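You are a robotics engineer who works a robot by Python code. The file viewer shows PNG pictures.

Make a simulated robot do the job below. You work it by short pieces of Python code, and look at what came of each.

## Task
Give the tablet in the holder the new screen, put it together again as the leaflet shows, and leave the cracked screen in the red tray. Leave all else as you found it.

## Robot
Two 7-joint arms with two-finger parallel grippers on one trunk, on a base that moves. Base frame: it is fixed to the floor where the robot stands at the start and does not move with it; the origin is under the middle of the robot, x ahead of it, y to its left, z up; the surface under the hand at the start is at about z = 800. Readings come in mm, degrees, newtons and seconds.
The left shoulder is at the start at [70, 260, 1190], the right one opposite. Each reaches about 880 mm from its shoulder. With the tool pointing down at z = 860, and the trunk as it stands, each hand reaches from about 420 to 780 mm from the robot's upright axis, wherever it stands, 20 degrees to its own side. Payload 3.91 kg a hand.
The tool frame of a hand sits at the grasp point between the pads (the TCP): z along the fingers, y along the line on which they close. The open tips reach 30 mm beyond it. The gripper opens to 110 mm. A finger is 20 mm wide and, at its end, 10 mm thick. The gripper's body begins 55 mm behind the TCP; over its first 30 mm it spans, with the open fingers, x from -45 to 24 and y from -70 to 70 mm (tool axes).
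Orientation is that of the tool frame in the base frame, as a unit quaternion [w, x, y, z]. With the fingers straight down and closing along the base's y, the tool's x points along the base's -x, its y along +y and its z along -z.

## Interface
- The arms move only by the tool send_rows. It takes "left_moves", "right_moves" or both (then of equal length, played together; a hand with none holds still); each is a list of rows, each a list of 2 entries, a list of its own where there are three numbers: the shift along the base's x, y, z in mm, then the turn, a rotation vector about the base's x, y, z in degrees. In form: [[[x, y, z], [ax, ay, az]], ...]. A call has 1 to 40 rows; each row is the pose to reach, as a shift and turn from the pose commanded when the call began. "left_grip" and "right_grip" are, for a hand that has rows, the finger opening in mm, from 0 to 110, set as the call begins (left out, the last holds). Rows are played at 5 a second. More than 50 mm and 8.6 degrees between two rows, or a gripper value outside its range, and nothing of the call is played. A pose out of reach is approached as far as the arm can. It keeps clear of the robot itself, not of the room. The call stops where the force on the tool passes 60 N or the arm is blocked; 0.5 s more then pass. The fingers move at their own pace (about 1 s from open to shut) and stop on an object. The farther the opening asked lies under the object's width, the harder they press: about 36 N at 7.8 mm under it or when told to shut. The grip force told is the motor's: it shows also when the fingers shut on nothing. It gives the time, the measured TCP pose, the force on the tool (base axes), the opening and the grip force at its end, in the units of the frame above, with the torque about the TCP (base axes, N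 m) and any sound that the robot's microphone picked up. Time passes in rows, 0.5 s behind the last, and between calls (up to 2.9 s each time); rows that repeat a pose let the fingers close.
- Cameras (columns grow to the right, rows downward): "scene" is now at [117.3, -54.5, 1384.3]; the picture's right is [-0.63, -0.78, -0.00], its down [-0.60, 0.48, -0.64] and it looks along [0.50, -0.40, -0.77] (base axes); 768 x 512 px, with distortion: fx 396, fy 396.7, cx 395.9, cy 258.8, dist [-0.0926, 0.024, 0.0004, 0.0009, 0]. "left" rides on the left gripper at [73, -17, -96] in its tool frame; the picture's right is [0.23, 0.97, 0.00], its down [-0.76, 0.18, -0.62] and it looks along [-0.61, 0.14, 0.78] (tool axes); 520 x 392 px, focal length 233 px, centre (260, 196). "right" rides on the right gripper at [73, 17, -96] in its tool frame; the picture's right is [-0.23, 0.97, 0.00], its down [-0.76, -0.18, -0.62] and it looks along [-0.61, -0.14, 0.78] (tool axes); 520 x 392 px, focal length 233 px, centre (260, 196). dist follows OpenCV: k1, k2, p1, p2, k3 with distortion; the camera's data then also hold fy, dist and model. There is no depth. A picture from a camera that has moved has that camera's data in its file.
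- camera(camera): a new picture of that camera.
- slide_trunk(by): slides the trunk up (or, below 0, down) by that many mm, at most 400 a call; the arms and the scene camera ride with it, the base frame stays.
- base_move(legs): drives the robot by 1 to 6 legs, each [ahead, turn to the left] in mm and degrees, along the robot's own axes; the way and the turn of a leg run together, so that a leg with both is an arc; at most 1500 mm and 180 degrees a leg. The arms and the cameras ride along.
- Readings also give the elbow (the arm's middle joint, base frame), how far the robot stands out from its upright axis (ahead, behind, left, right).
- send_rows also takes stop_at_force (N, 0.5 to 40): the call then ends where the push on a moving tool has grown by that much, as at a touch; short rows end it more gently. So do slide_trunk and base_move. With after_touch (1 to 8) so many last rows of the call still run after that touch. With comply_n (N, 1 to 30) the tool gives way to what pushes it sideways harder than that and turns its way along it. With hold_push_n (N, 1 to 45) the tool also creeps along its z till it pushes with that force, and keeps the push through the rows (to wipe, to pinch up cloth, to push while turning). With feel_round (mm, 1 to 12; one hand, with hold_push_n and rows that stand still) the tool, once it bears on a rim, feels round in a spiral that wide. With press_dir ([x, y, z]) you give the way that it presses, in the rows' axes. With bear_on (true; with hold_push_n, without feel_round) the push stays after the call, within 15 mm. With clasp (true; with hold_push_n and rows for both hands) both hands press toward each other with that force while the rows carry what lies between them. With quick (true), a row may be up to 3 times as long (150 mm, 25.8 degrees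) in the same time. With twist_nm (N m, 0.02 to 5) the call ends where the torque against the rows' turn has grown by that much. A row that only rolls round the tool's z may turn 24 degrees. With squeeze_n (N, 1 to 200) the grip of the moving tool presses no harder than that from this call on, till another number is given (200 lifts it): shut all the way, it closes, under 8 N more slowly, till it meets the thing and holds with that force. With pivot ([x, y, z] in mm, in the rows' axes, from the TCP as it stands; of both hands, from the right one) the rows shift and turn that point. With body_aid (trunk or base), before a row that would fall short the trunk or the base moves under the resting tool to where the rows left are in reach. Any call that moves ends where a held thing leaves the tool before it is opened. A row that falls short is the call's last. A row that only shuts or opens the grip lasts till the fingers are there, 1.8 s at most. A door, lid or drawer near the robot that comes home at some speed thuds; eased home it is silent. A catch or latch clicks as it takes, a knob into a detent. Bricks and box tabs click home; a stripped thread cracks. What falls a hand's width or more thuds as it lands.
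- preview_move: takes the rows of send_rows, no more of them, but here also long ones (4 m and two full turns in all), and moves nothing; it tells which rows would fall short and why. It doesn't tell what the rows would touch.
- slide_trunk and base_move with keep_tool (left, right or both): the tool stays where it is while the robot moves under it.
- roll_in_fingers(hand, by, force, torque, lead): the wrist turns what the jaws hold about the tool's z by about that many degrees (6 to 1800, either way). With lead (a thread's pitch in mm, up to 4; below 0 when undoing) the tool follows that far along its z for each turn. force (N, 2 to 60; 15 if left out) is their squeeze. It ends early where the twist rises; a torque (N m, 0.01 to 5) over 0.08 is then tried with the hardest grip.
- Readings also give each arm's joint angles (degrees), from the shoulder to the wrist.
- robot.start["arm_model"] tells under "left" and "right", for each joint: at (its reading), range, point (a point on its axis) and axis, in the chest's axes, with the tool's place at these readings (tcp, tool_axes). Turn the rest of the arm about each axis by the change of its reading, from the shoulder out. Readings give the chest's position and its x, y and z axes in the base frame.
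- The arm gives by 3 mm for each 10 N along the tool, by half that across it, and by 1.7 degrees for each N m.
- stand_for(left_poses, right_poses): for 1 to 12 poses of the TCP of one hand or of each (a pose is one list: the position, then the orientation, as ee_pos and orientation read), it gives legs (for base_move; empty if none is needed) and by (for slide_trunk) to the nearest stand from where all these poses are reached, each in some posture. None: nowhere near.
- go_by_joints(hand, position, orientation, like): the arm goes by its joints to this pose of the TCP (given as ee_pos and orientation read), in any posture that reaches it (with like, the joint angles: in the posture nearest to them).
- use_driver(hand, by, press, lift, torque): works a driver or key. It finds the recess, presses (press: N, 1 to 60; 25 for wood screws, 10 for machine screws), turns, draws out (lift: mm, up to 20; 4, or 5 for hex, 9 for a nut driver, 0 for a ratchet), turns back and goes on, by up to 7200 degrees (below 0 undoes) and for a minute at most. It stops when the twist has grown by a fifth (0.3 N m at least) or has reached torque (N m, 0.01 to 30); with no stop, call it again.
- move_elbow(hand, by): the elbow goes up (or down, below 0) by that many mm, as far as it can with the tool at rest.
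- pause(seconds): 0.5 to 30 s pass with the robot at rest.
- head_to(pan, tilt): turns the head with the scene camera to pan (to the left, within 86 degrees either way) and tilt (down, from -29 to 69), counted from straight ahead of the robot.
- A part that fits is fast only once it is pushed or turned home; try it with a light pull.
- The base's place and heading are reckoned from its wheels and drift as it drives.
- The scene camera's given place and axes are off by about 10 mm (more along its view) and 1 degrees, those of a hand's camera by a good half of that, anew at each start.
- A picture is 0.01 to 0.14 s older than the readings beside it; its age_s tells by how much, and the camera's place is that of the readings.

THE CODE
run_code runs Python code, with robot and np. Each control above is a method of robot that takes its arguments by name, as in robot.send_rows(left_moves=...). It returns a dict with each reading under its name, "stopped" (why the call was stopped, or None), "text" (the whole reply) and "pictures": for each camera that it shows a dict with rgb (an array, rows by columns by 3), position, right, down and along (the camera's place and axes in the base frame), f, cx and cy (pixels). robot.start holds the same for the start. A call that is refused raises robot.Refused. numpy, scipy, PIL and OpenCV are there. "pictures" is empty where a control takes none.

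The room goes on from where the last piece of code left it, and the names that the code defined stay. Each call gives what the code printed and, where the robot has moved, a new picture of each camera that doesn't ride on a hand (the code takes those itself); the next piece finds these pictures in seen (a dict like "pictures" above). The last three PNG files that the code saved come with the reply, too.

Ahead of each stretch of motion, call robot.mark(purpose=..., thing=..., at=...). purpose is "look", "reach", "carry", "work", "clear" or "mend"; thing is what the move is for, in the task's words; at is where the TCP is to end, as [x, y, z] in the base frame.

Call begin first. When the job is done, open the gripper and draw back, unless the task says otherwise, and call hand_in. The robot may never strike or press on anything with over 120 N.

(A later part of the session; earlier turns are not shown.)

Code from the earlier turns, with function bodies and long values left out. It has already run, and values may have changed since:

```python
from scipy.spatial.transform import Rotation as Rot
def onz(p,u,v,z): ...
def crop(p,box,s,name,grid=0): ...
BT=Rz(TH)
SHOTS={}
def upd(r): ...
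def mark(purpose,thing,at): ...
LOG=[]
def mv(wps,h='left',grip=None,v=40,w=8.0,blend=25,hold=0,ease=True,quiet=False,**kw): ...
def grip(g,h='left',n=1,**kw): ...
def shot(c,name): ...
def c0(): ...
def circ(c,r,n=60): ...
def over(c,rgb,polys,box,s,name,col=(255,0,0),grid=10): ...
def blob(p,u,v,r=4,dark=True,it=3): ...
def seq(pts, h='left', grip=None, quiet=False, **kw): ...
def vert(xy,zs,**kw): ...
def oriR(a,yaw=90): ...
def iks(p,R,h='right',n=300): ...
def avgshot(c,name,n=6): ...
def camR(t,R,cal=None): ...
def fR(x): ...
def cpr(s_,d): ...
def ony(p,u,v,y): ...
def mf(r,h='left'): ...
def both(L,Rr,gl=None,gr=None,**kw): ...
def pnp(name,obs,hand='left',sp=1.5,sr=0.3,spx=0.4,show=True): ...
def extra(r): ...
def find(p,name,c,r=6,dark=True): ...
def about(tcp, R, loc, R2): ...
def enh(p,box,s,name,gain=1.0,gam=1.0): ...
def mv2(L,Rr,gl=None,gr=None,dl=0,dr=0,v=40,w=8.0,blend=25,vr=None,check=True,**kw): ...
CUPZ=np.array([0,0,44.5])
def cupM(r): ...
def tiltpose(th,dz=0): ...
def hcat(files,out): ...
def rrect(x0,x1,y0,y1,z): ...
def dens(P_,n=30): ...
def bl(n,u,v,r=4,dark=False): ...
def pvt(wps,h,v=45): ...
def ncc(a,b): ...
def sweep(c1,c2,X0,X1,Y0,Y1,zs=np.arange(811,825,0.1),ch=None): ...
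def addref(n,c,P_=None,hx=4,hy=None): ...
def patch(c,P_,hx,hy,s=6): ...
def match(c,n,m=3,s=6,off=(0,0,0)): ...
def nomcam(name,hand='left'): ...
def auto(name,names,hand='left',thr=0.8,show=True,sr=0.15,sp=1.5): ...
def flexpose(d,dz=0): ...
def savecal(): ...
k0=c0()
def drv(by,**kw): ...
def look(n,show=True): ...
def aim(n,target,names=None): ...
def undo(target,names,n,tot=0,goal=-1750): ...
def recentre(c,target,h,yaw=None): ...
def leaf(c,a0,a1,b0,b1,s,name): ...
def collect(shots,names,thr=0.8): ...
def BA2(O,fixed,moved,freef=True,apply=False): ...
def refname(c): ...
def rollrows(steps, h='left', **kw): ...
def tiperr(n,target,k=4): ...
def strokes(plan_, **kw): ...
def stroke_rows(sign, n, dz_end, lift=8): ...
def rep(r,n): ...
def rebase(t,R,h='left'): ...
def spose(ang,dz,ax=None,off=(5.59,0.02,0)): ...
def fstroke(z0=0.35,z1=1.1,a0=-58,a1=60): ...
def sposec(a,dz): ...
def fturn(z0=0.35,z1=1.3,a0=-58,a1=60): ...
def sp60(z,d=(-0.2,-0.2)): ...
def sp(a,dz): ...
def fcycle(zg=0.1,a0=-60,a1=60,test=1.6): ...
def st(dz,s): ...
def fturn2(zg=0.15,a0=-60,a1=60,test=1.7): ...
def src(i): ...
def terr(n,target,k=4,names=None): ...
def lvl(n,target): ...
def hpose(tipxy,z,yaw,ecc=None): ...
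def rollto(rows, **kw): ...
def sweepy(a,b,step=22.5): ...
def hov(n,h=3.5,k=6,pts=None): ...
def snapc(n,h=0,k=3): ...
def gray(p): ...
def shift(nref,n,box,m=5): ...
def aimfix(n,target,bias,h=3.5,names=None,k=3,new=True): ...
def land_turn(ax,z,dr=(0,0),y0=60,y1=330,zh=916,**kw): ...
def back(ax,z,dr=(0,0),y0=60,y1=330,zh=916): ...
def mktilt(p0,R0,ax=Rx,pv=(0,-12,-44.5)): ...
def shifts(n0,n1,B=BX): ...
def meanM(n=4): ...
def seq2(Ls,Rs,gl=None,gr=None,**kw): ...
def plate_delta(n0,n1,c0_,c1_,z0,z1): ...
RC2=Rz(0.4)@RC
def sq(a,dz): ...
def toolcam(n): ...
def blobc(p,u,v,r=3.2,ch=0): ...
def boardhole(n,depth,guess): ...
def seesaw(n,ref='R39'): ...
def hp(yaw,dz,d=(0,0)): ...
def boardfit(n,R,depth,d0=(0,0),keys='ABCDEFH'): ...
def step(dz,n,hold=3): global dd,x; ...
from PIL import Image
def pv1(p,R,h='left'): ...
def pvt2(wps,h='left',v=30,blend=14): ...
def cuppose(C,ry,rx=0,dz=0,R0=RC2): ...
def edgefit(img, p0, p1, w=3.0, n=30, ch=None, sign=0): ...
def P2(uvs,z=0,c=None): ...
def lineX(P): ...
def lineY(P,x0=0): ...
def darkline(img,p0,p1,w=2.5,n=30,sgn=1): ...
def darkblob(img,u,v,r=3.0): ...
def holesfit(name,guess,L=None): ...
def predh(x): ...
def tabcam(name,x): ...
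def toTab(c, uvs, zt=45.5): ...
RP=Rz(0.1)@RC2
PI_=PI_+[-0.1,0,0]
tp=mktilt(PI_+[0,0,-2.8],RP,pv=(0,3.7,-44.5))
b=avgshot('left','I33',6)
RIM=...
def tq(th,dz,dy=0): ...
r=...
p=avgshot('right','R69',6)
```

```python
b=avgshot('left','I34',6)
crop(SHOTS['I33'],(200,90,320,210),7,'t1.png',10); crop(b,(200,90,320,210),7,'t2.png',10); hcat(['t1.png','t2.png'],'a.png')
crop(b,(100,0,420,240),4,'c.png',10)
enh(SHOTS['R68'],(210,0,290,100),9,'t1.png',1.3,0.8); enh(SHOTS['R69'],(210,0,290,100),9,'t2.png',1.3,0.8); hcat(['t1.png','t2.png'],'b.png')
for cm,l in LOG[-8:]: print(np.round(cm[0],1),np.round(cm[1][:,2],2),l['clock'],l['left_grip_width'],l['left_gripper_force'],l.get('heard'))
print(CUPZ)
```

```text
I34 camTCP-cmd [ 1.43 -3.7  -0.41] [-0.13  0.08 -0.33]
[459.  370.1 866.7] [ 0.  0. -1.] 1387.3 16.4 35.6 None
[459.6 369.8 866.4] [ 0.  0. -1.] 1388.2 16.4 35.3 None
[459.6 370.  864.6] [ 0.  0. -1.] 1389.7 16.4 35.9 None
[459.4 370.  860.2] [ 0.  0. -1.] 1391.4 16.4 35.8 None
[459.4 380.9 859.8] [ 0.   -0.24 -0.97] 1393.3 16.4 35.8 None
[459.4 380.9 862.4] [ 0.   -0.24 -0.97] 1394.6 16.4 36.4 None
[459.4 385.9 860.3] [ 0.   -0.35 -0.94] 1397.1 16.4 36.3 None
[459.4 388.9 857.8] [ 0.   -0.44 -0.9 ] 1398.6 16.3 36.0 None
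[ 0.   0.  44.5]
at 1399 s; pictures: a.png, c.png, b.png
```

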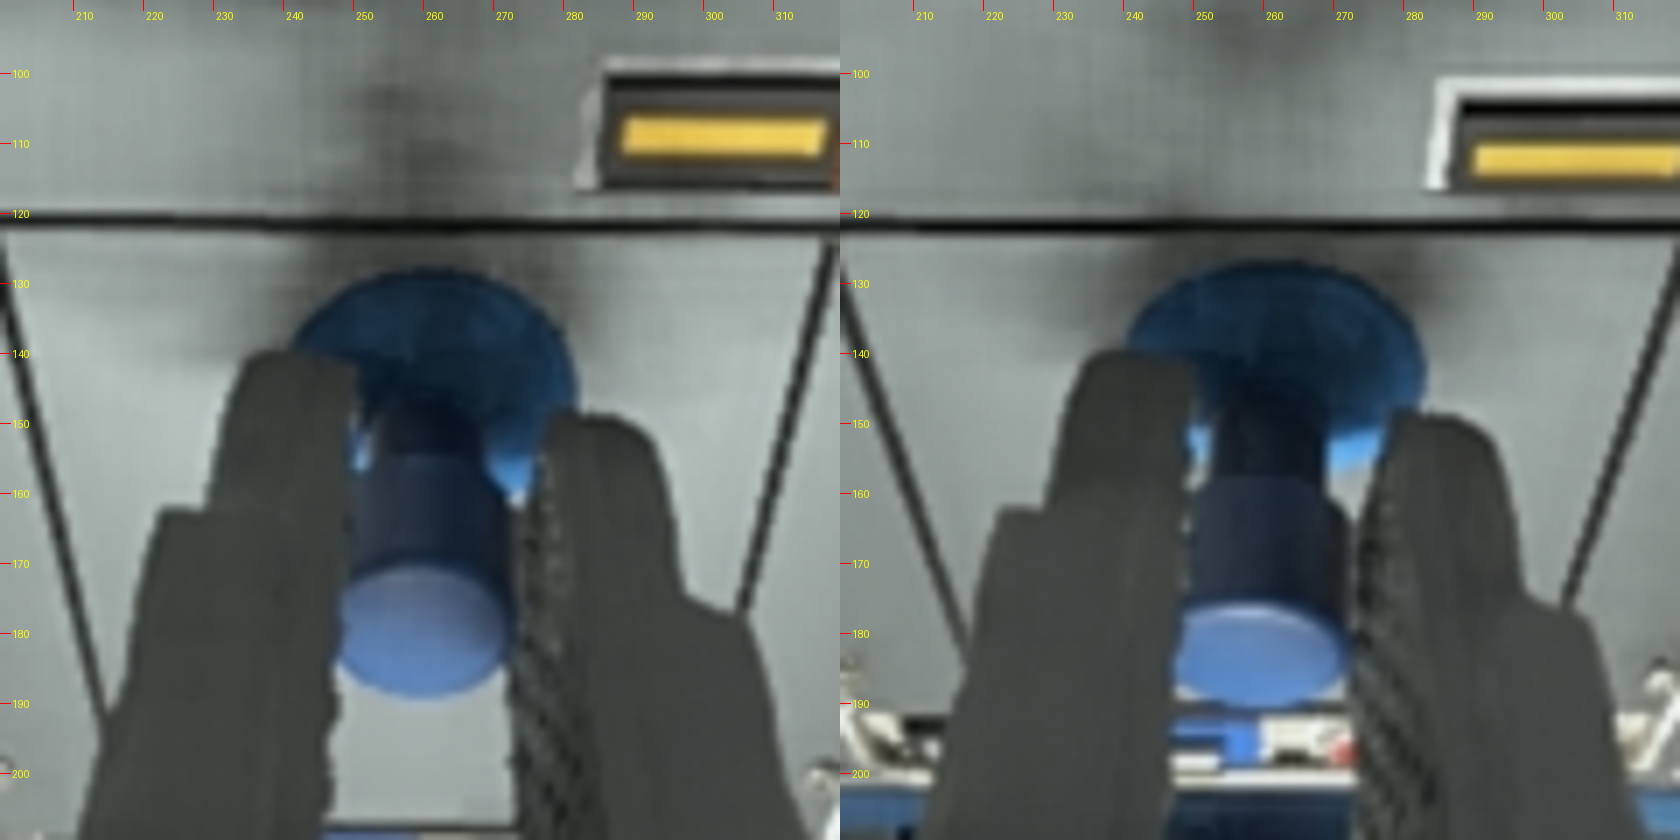

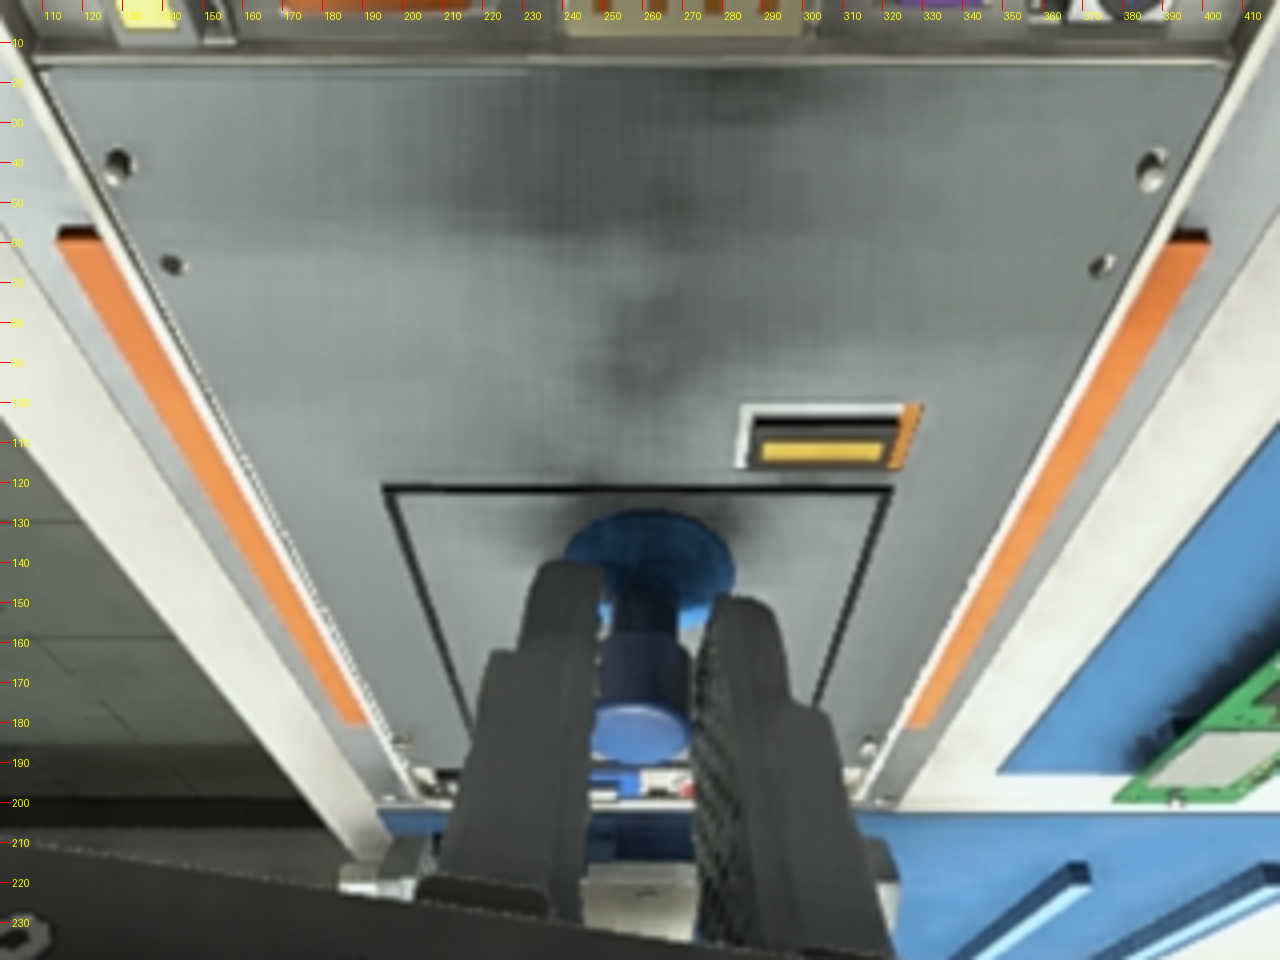

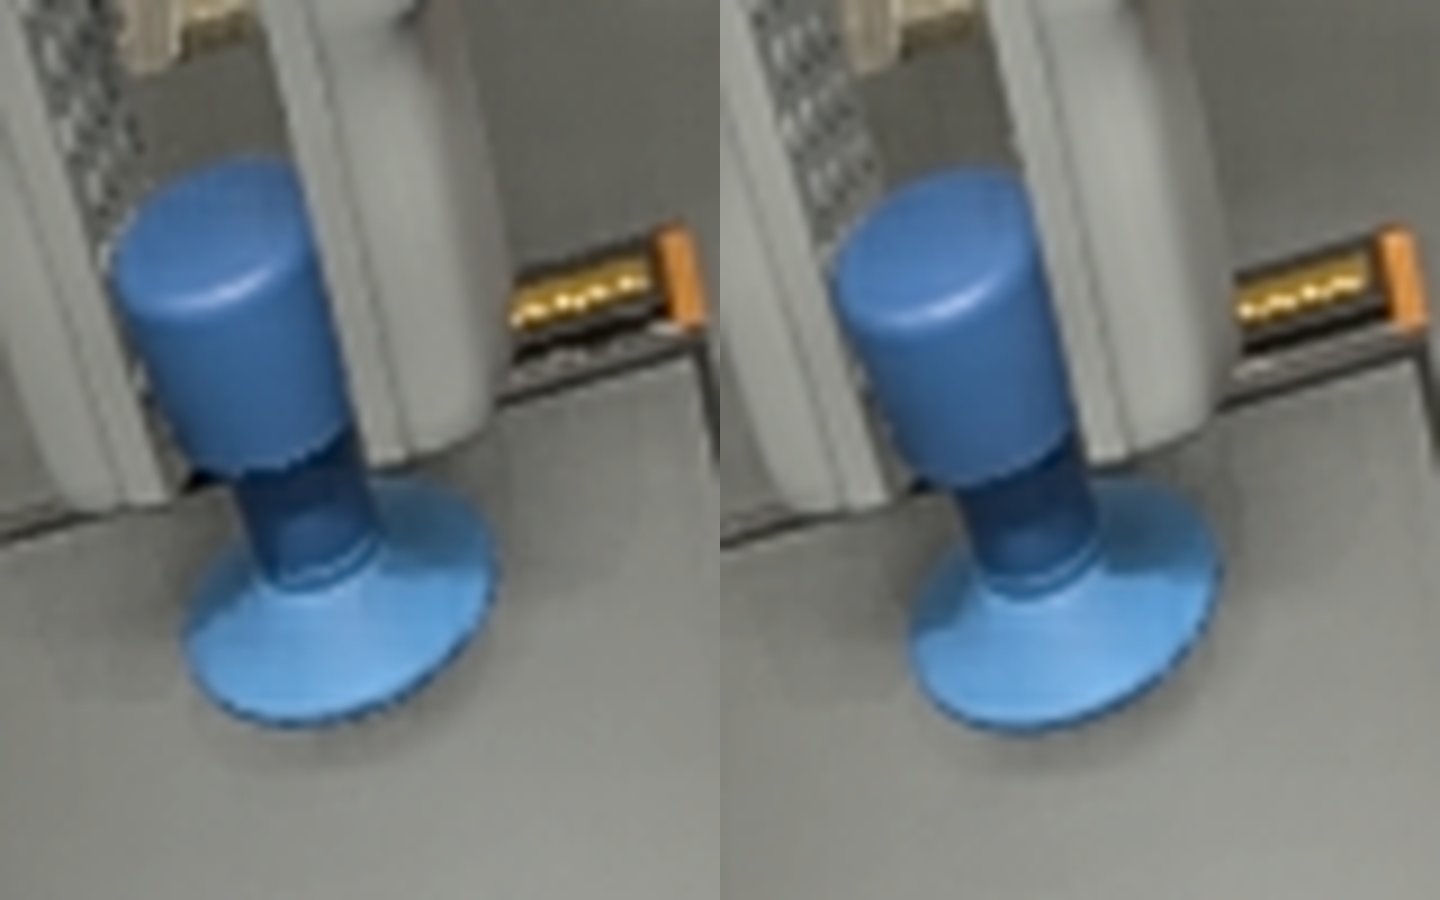

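```python
mark('mend','suction cup',PI_+[0,0.5,-2.4])
r=seq([tq(th,dz,dy) for th,dz,dy in ((-24,0.3,-1.3),(-21,0.2,-1.3),(-17.5,0.2,-1.2),(-14,0.3,-0.9),(-10.5,0.4,-0.6),(-7,0.5,-0.3),(-4,0.5,0),(-1.5,0.5,0.2),(0,0.4,0.3),(0,0.4,0.3),(0,0.4,0.3))],quiet=True); print(mf(r),cupM(r),r.get('heard'))
b=avgshot('left','I35',6)
crop(SHOTS['I3'],(200,90,320,210),7,'t1.png',10); crop(b,(200,90,320,210),7,'t2.png',10); hcat(['t1.png','t2.png'],'a.png')
p=avgshot('right','R70',6)
shifts('R65','R70',RIM)
enh(SHOTS['R65'],(160,0,370,220),4,'t1.png',1.2,0.8); enh(p,(160,0,370,220),4,'t2.png',1.2,0.8); hcat(['t1.png','t2.png'],'b.png')
```

```text
[-0.92  0.35 12.24] [-0.17  0.05 -0.01] None
I35 camTCP-cmd [ 0.66 -2.75  3.59] [-0.3  -0.09 -0.27]
  rimNR          [ 1.2 -0.5] 0.98
  rimFR          [ 1.  -0.5] 0.93
  rimNL          [ 1.  -0.2] 0.98
  spN            [ 1.3 -0.8] 0.98
  spF            [ 1.2 -0.7] 0.98
  NR             [ 1.  -0.5] 0.86
  FR             [ 1.2 -0.2] 0.61
at 1402 s; pictures: scene, a.png, b.png
```

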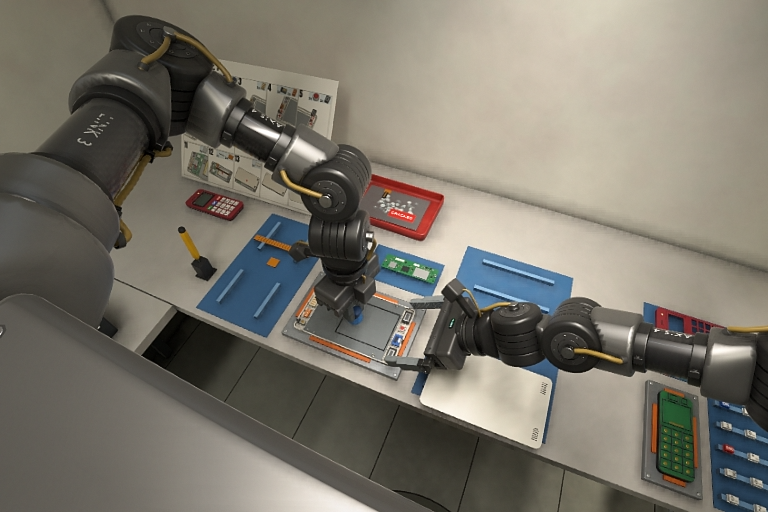

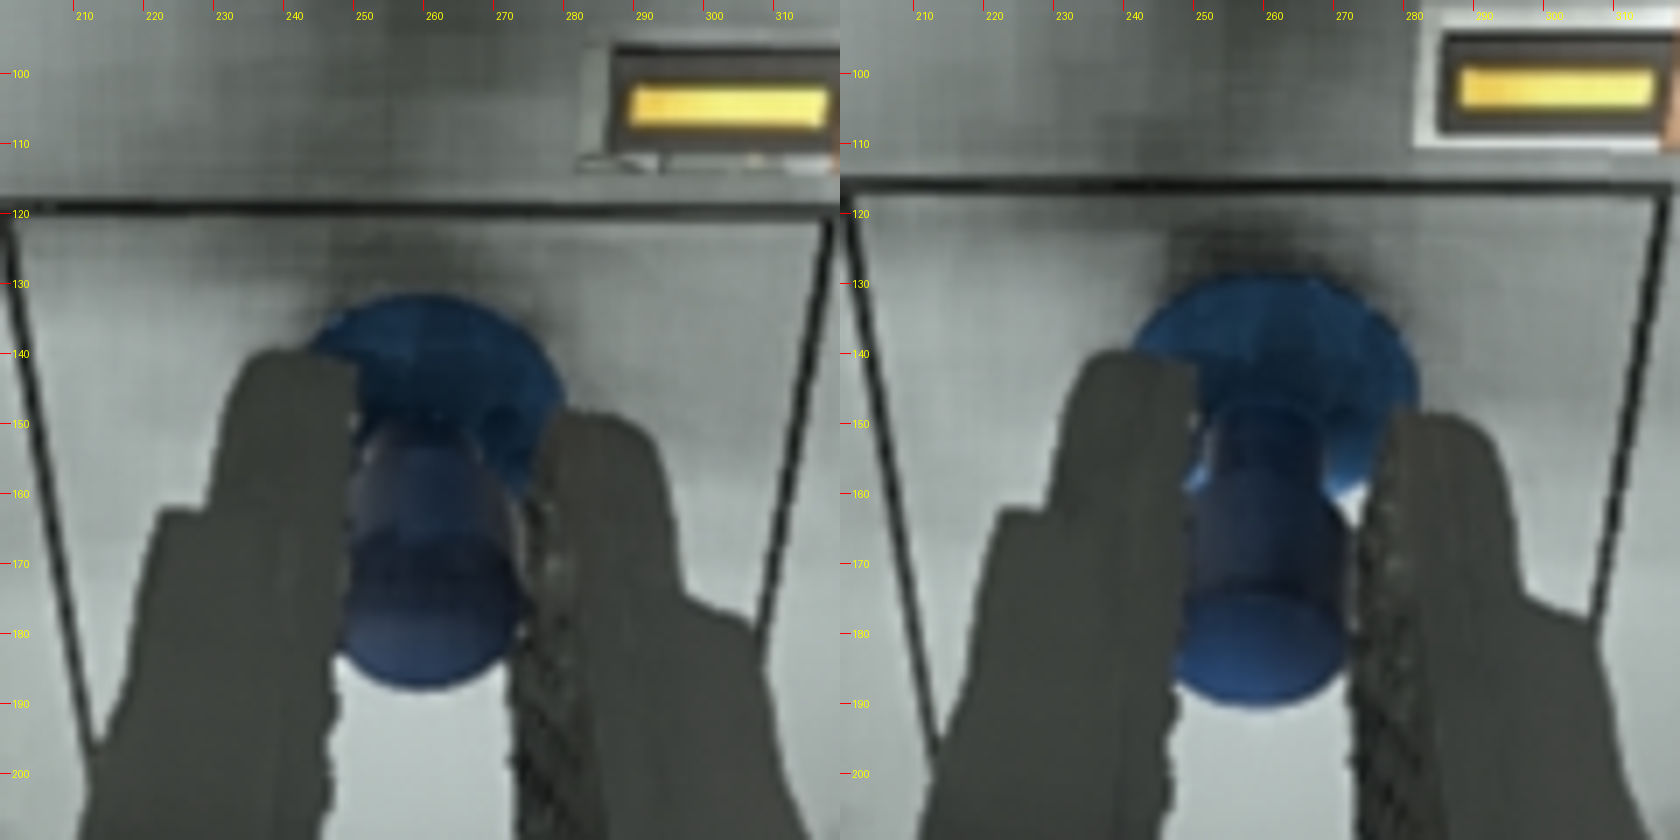

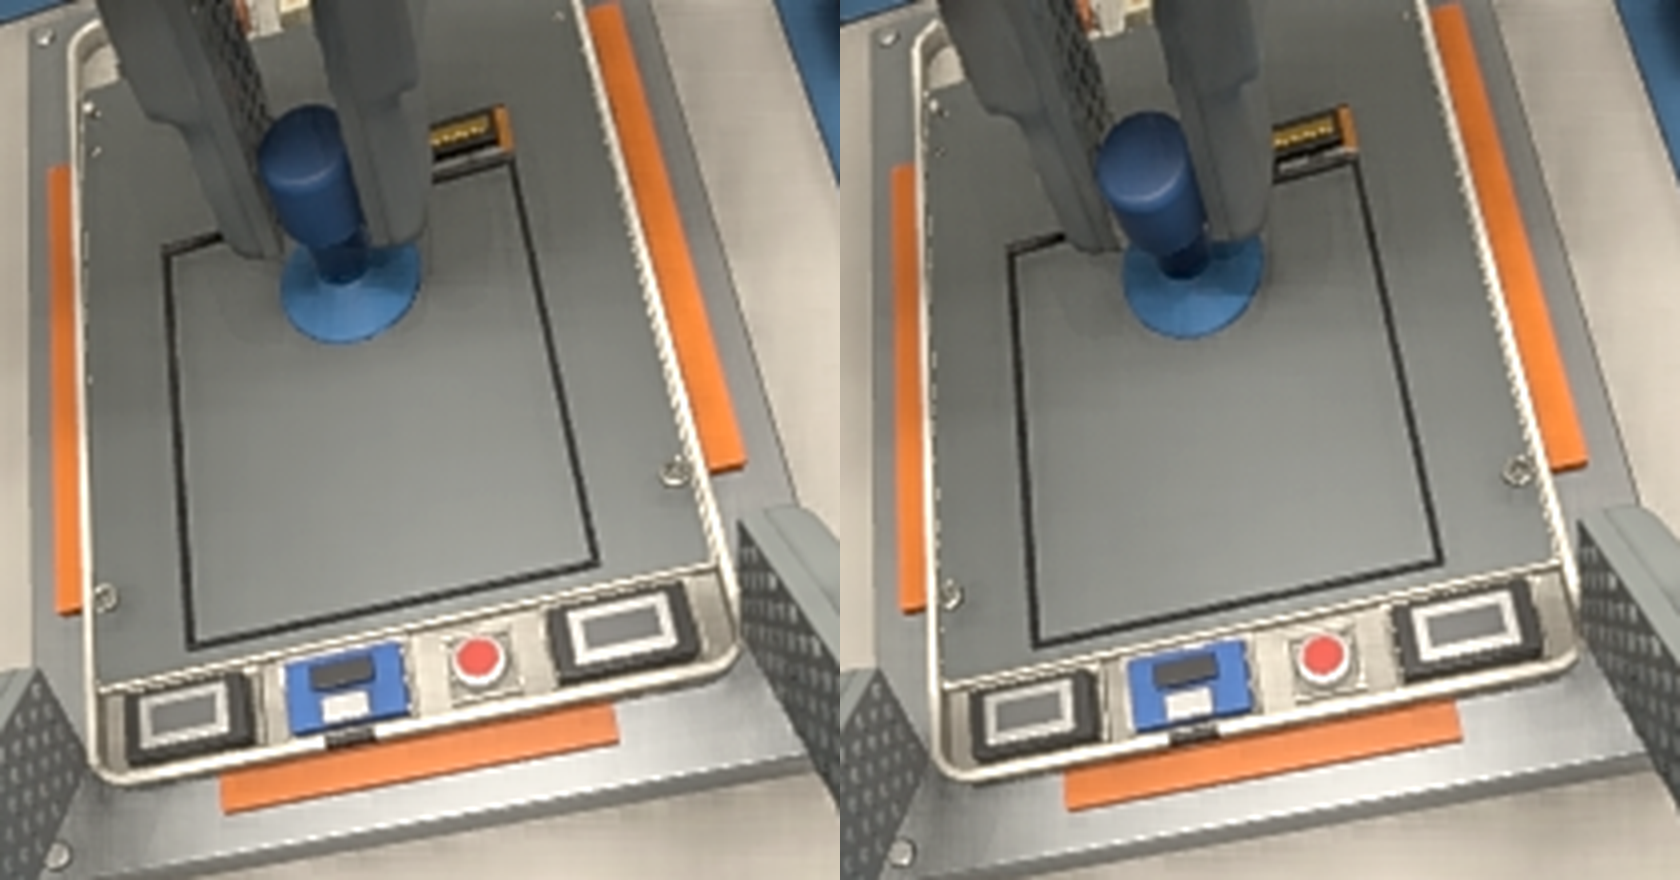

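```python
PG2=PI_+[0,0.3,1.4]
r=seq([(PG2+[0,0,z],RP) for z in (-2,-0.5,0,0,0)],quiet=True); print(mf(r),cupM(r),r.get('heard'))
r=seq([(PG2,RP)]*3,grip=26,quiet=True); print(mf(r),r['left_grip_width'],r.get('heard'))
b=avgshot('left','I36',6)
crop(SHOTS['I2'],(200,90,320,210),7,'t1.png',10); crop(b,(200,90,320,210),7,'t2.png',10); hcat(['t1.png','t2.png'],'a.png')
p=avgshot('right','R71',6)
enh(SHOTS['R65'],(160,0,370,220),4,'t1.png',1.2,0.8); enh(p,(160,0,370,220),4,'t2.png',1.2,0.8); hcat(['t1.png','t2.png'],'b.png')
```

```text
[-0.01 -0.76  3.23] [-0.12  0.05  0.02] None
[ 0.06 -0.21  0.99] 26.2 None
I36 camTCP-cmd [ 2.34 -2.69 -1.31] [-0.14 -0.09 -0.12]
at 1404 s; pictures: scene, a.png, b.png
```

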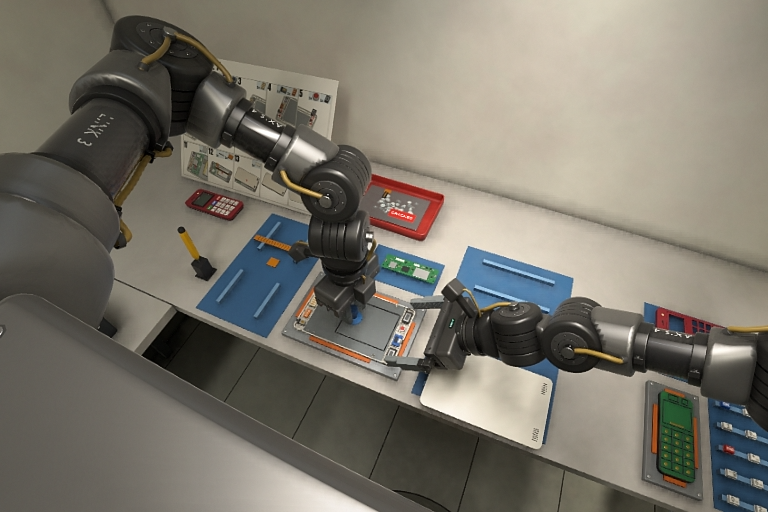

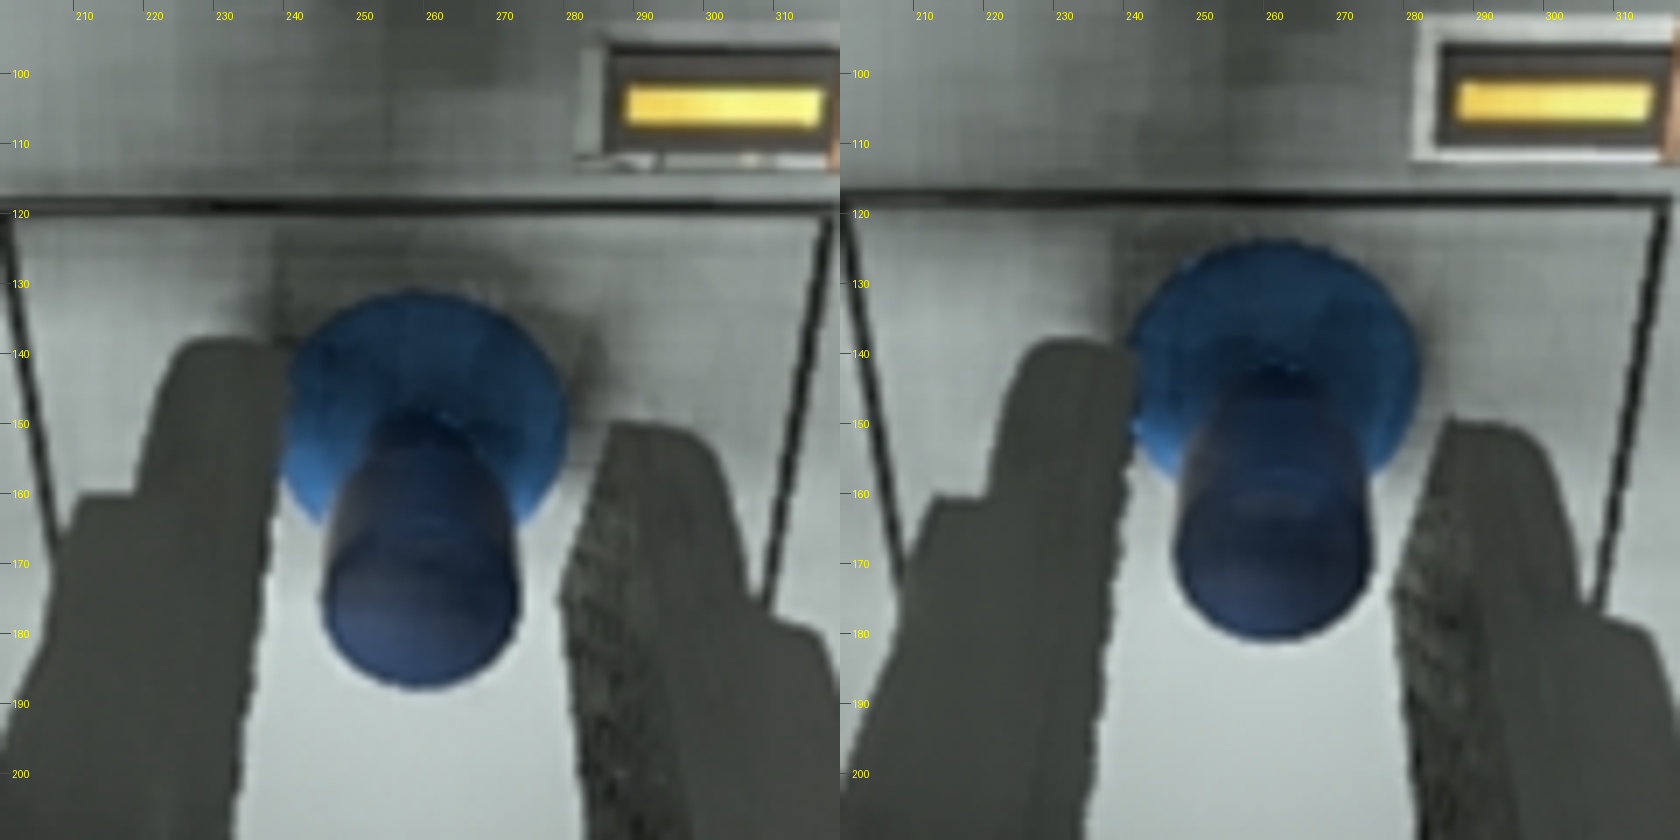

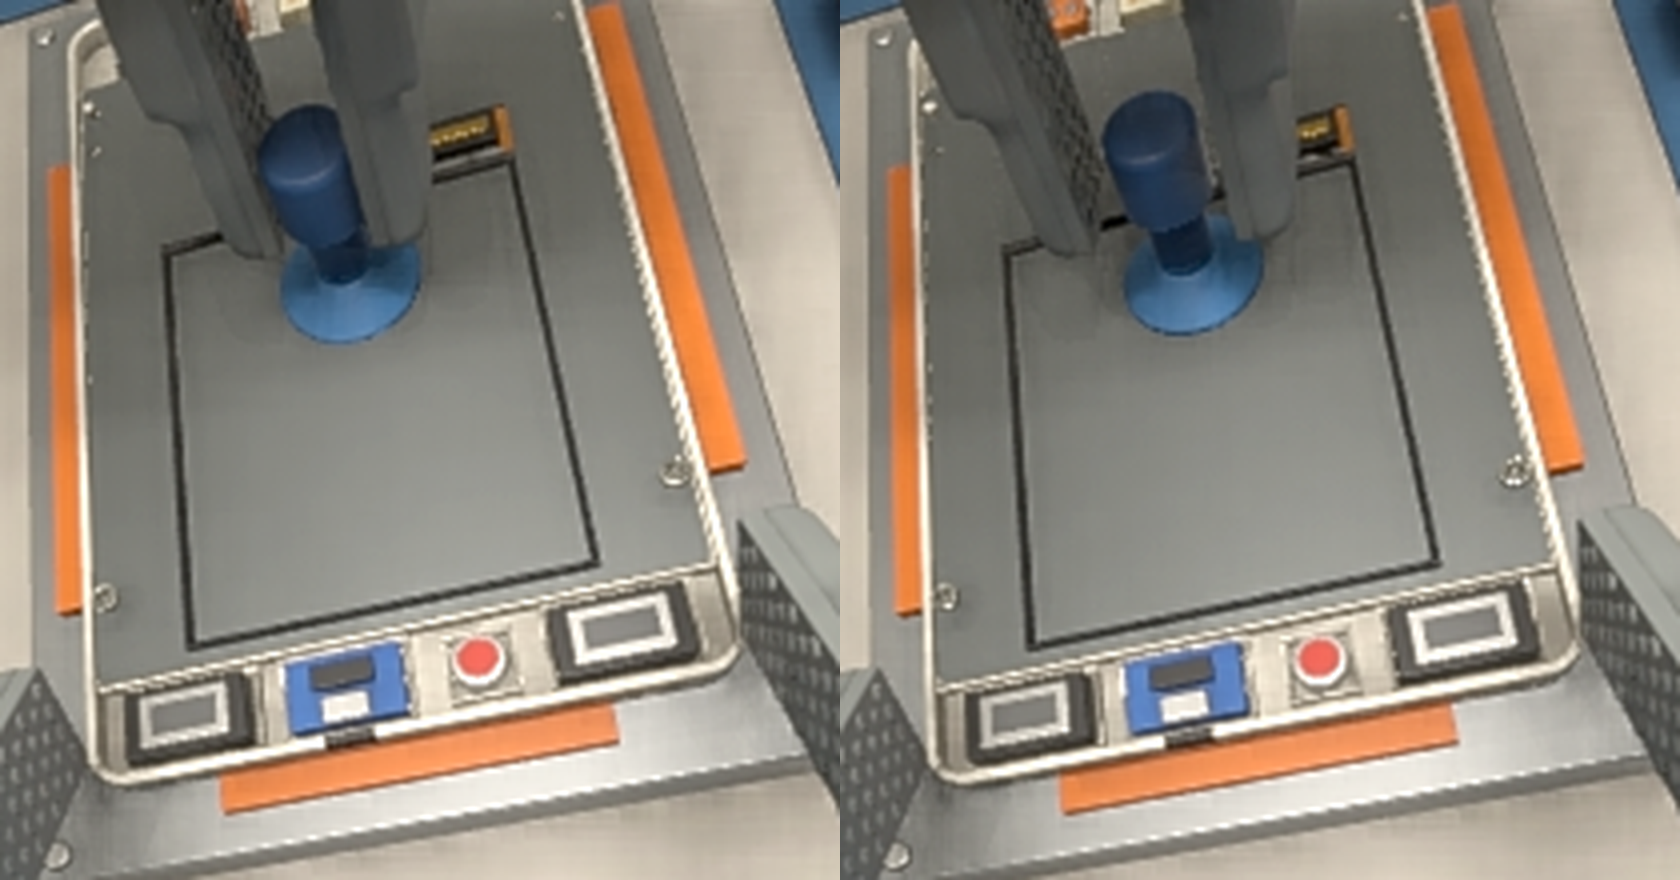

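```python
def rotax(ax,d): return Rot.from_rotvec(np.radians(d)*np.array(ax)/np.linalg.norm(ax)).as_matrix()
def mkpeel(p0,R0,sg=1,off=3.7):
    ax=R0[:,0]; u=np.cross(ax,[0,0,1.]); u/=np.linalg.norm(u)   # +angle about tool x leans the hand toward u
    PIV=np.array(p0)+[0,0,-44.5]+sg*off*u
    def f(th,dz=0):
        Q=rotax(ax,sg*th); return (PIV+Q@(np.array(p0)-PIV)+np.array([0,0,dz]),Q@R0)
    return f
a=onz(k0,260.8,141.0,46.5); a0=onz(k0,258.8,147.6,45.5); d=RP@(a-a0); print(d)
PG3=PI_+[0,0.3,0]+[d[0]-0.3,d[1],0]
mark('mend','suction cup',PG3)
r=seq([(PG2+(PG3-PG2)*k,RP) for k in (0.6,1,1,1)],quiet=True)
r=grip(0)
b=avgshot('left','I37',4)
tp=mkpeel(PG3+[0,0,-3],RP,1); print(tp(16)[0],tp(16)[1][:,2],pvt2([tp(0),tp(8),tp(16),tp(16,15)]))
mark('work','suction cup',tp(16)[0])
r=seq([tp(0,1.5),tp(0,0)]+[tp(t) for t in (1.5,4,7,10,13,16,16,16)],quiet=True); print(mf(r),cupM(r),r.get('heard'))
b=avgshot('left','I38',4)
crop(SHOTS['I37'],(200,90,320,210),7,'t1.png',10); crop(b,(200,90,320,210),7,'t2.png',10); hcat(['t1.png','t2.png'],'a.png')
p=avgshot('right','R72',6)
shifts('R71','R72',RIM)
enh(SHOTS['R71'],(160,0,370,220),4,'t1.png',1.2,0.8); enh(p,(160,0,370,220),4,'t2.png',1.2,0.8); hcat(['t1.png','t2.png'],'b.png')
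```

```text
[ 1.4   4.56 -1.  ]
t=1405.5 left T=[459.81 372.52 862.6 ] yaw=257.4 z=[0.002, -0.002, -1.0] F=[ 0.18 -0.65 -0.4 ] M=[-0.0, -0.01, -0.02] w=16.3 gf=35.7 q=[87.9, 35.6, -124.3, 113.6, -57.3, -15.1, 63.8] stop=None
   left joints allow a turn about the tool's z of: [240.0, -110.0]
I37 camTCP-cmd [ 1.59 -2.62 -1.68] [-0.17  0.   -0.22]
3 [472.67 372.22 859.3 ] [-0.27  0.06 -0.96] every row is in reach
[ 0.53  0.58 14.89] [-0.07 -0.15  0.  ] None
I38 camTCP-cmd [ 1.63 -3.87  4.06] [-0.1  -0.21 -0.1 ]
  rimNR          [ 1.  -0.3] 0.97
  rimFR          [ 0.7 -0.3] 0.94
  rimNL          [1. 0.] 0.98
  spN            [ 1.2 -0.5] 0.98
  spF            [ 1.2 -0.5] 0.98
  NR             [ 1.2 -0.8] 0.9
  FR             [1. 0.] 0.67
at 1408 s; pictures: scene, a.png, b.png
```

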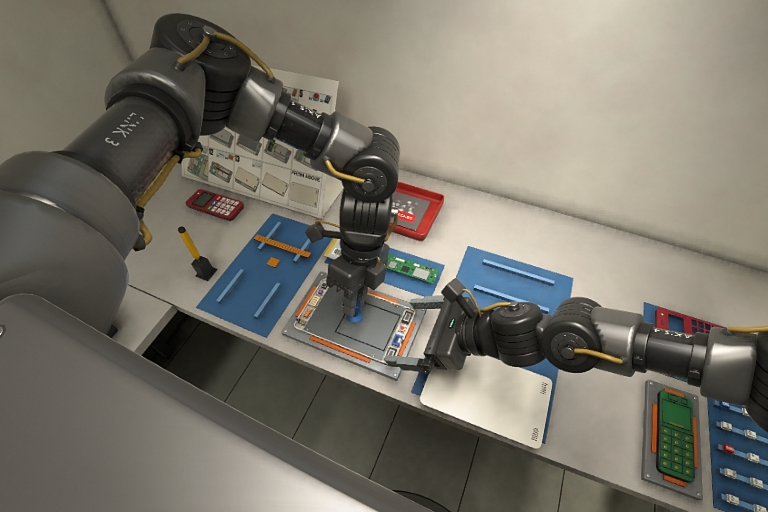

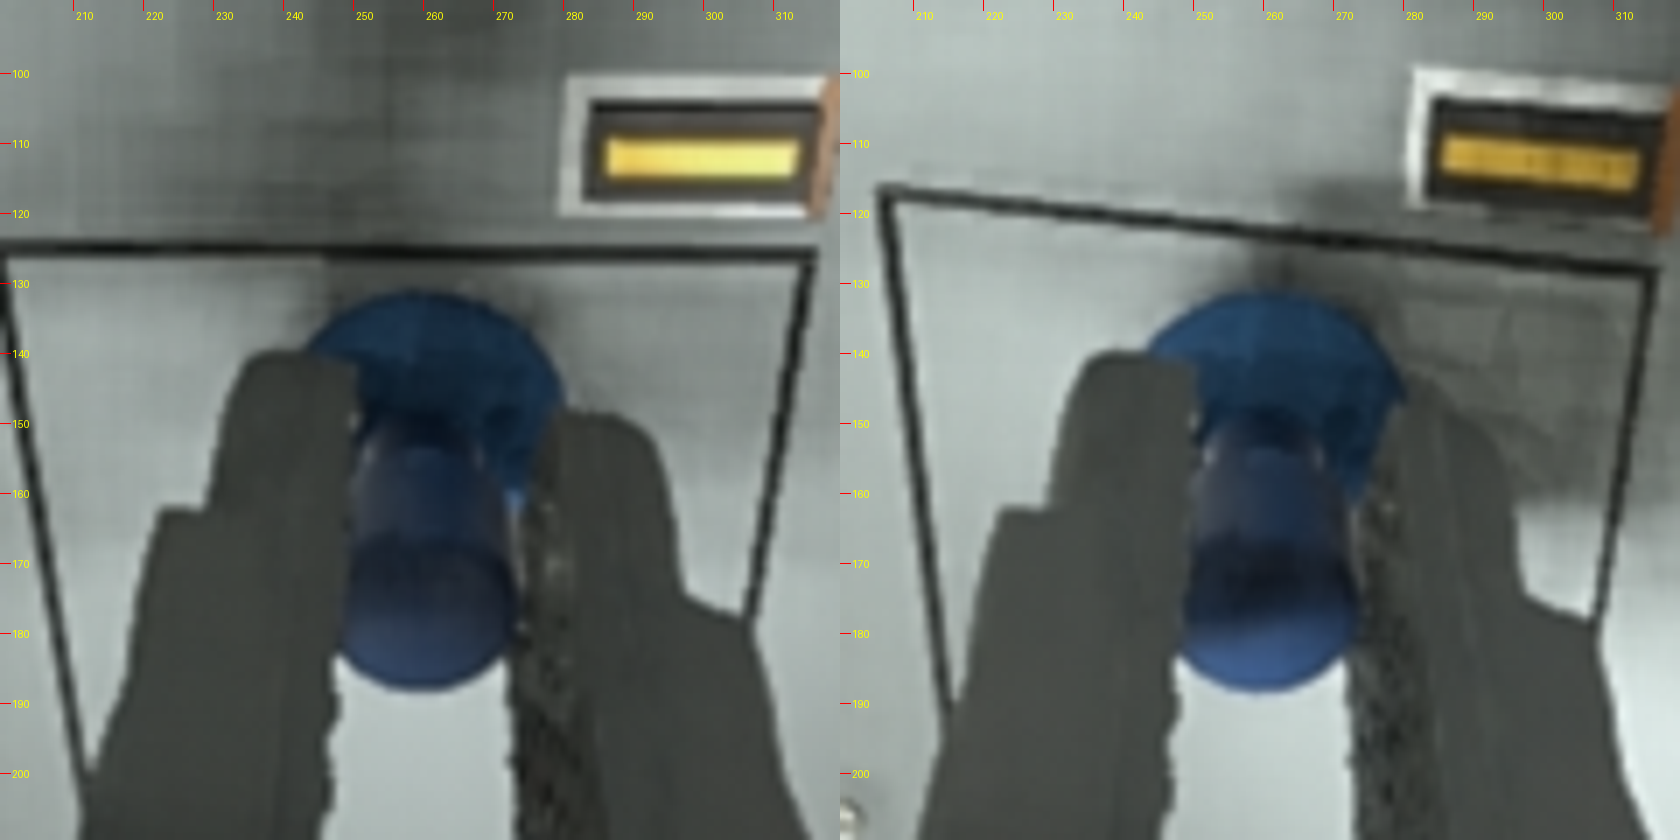

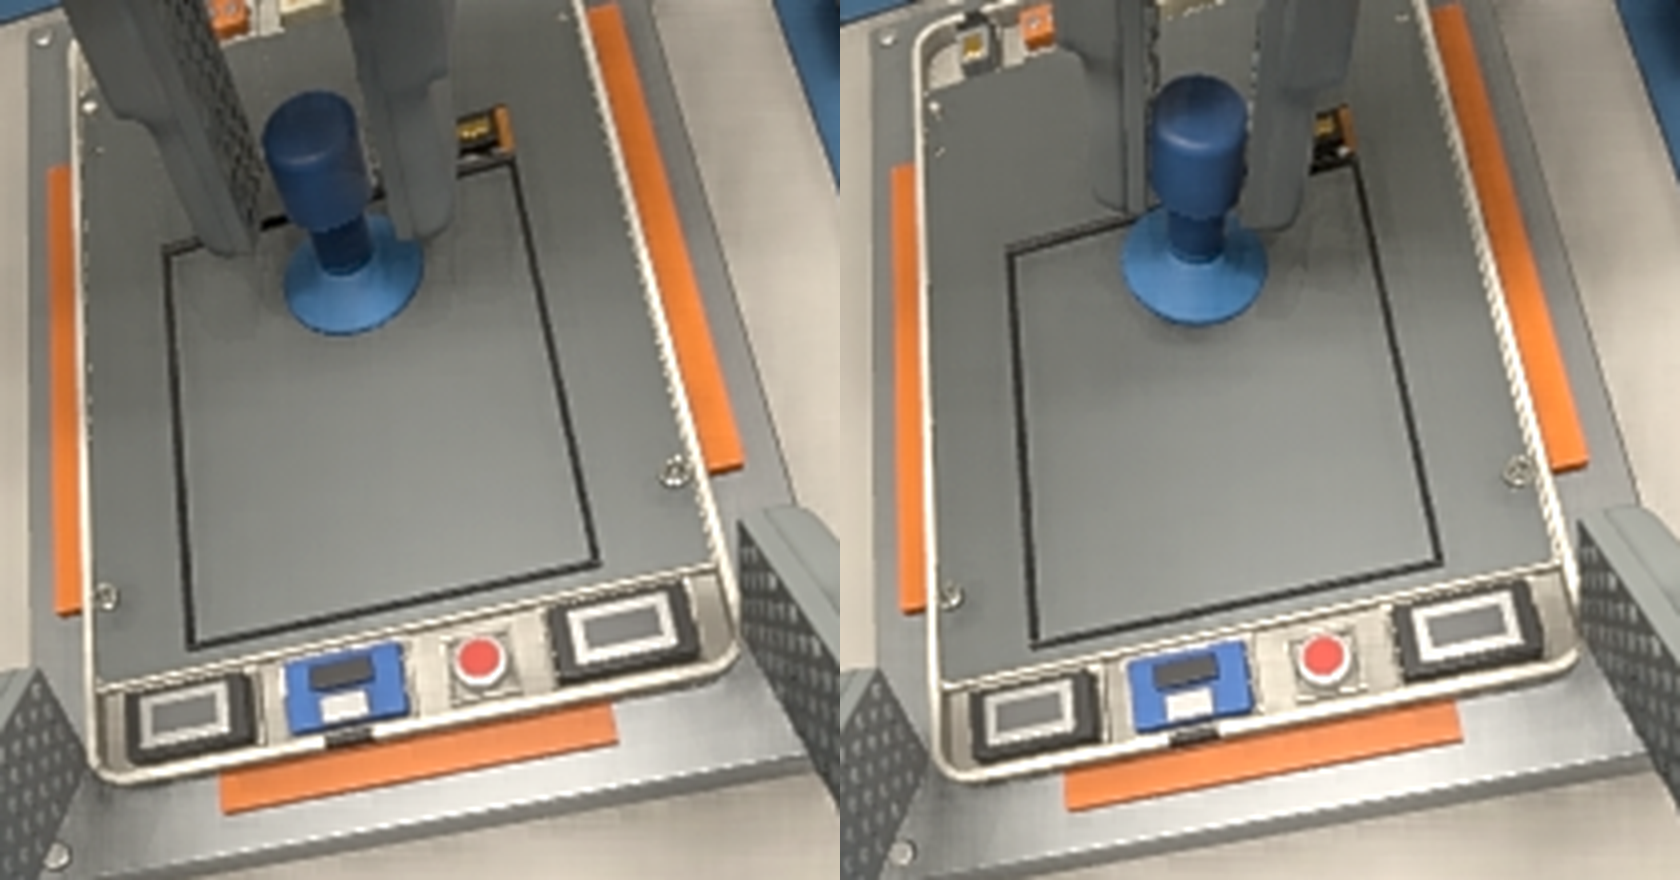

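```python
mark('clear','mid-plate',tp(16,20)[0])
r=seq([tp(16,z) for z in (2,4.5,6.5,7.5,7.5,7.5)],quiet=True); print(mf(r),cupM(r),r.get('heard'))
p=avgshot('right','R73',6)
shifts('R71','R73',RIM)
enh(SHOTS['R71'],(160,0,370,220),4,'t1.png',1.2,0.8); enh(p,(160,0,370,220),4,'t2.png',1.2,0.8); hcat(['t1.png','t2.png'],'b.png')
```

```text
[-0.36  0.03  0.23] [0.02 0.03 0.02] None
  rimNR          [-0.3  0. ] 0.98
  rimFR          [-0.7  0. ] 0.98
  rimNL          [-0.3  0.2] 0.97
  spN            [-0.2  0. ] 0.99
  spF            [-0.3  0. ] 0.99
  NR             [-0.2 -0.2] 0.9
  FR             [0. 0.] 0.67
at 1409 s; pictures: scene, b.png
```

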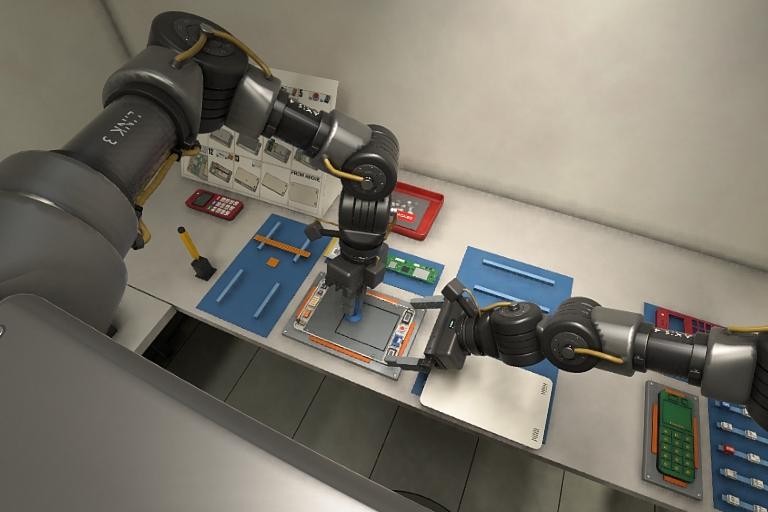

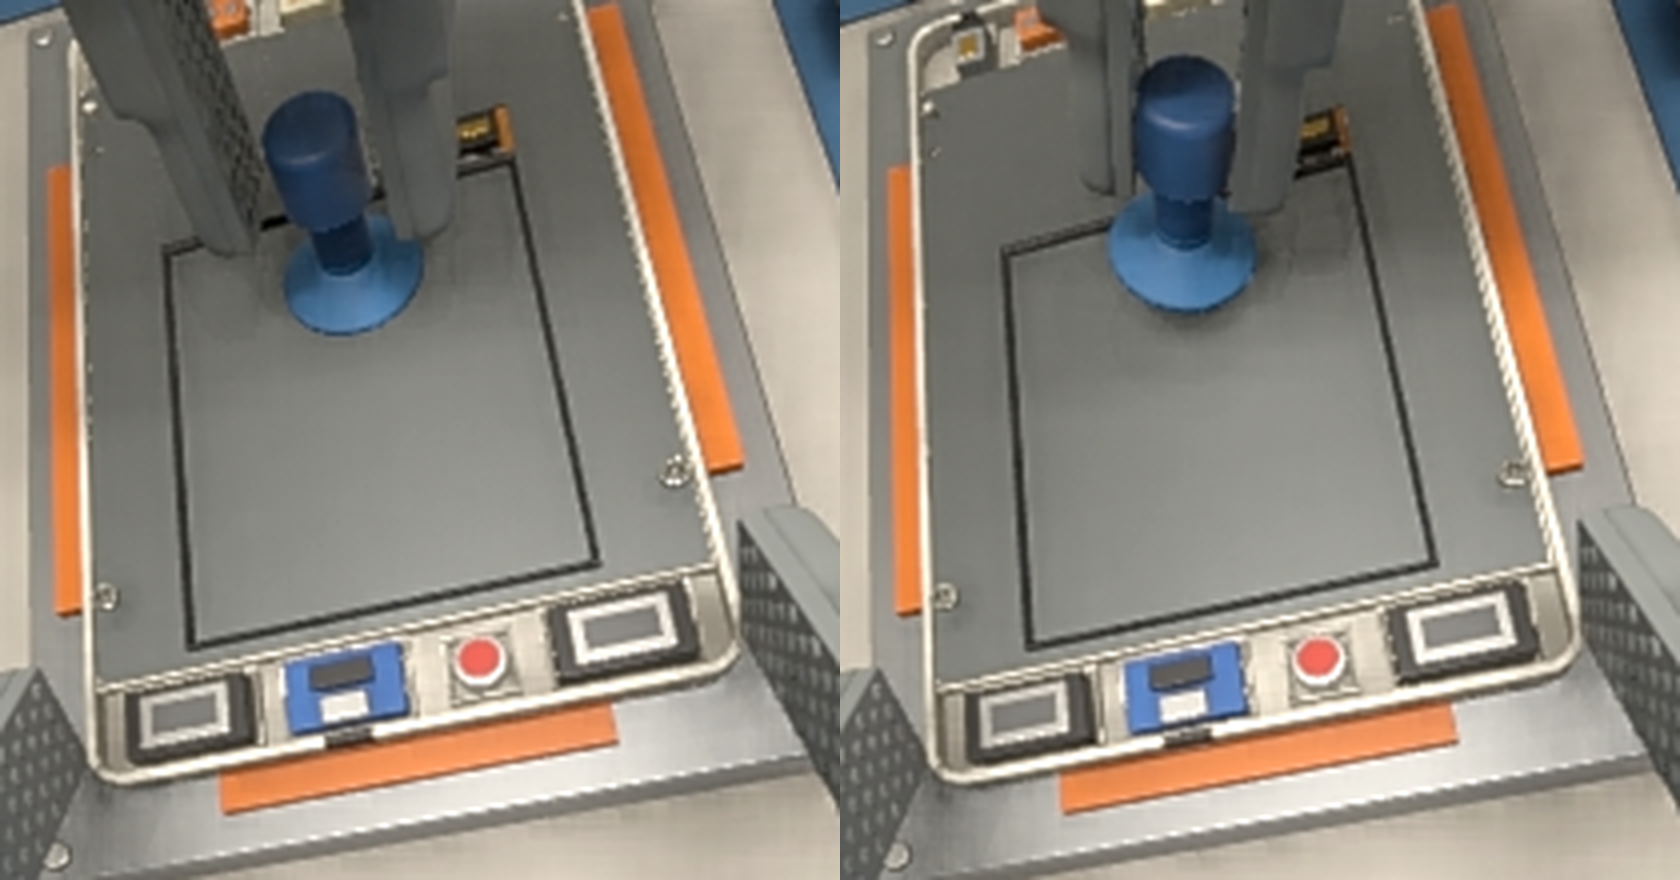

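```python
BRc=np.array([606.8,455.0,860.6])
r=seq([tp(16,z) for z in (10,14)],quiet=True); print(BT.T@np.array(r['left_ft_force']))
mark('reach','battery',BRc)
W=[((500,388,890),rotax(RP[:,0],12)@RP),((595,448,886),RC2),(BRc+[0,0,15],RC2),(BRc+[0,0,6],RC2)]
print(pvt2(W))
r=mv(W,v=32,blend=10,hold=3)
b=avgshot('left','I39',6); Image.fromarray(b['rgb']).resize((1560,1176),Image.LANCZOS).save('a.png')
p=avgshot('right','R74',10); enh(p,(100,0,430,260),4,'b.png',1.2,0.8)
```

```text
[0.63 0.08 0.  ]
6 every row is in reach
t=1411.8 left T=[606.57 453.74 866.9 ] yaw=257.2 z=[0.0, 0.0, -1.0] F=[ 0.61 -0.02  1.  ] M=[-0.01, 0.0, 0.02] w=16.3 gf=36.4 q=[88.6, 34.5, -123.9, 78.2, -55.6, 5.5, 35.4] stop=None
   left joints allow a turn about the tool's z of: [210.0, -150.0]
   meas-cmd [-0.23 -1.26  0.3 ] [ 0.    0.   -0.19]
I39 camTCP-cmd [ 0.93 -1.29 -1.23] [ 0.03 -0.16 -0.11]
at 1412 s; pictures: scene, a.png, b.png
```

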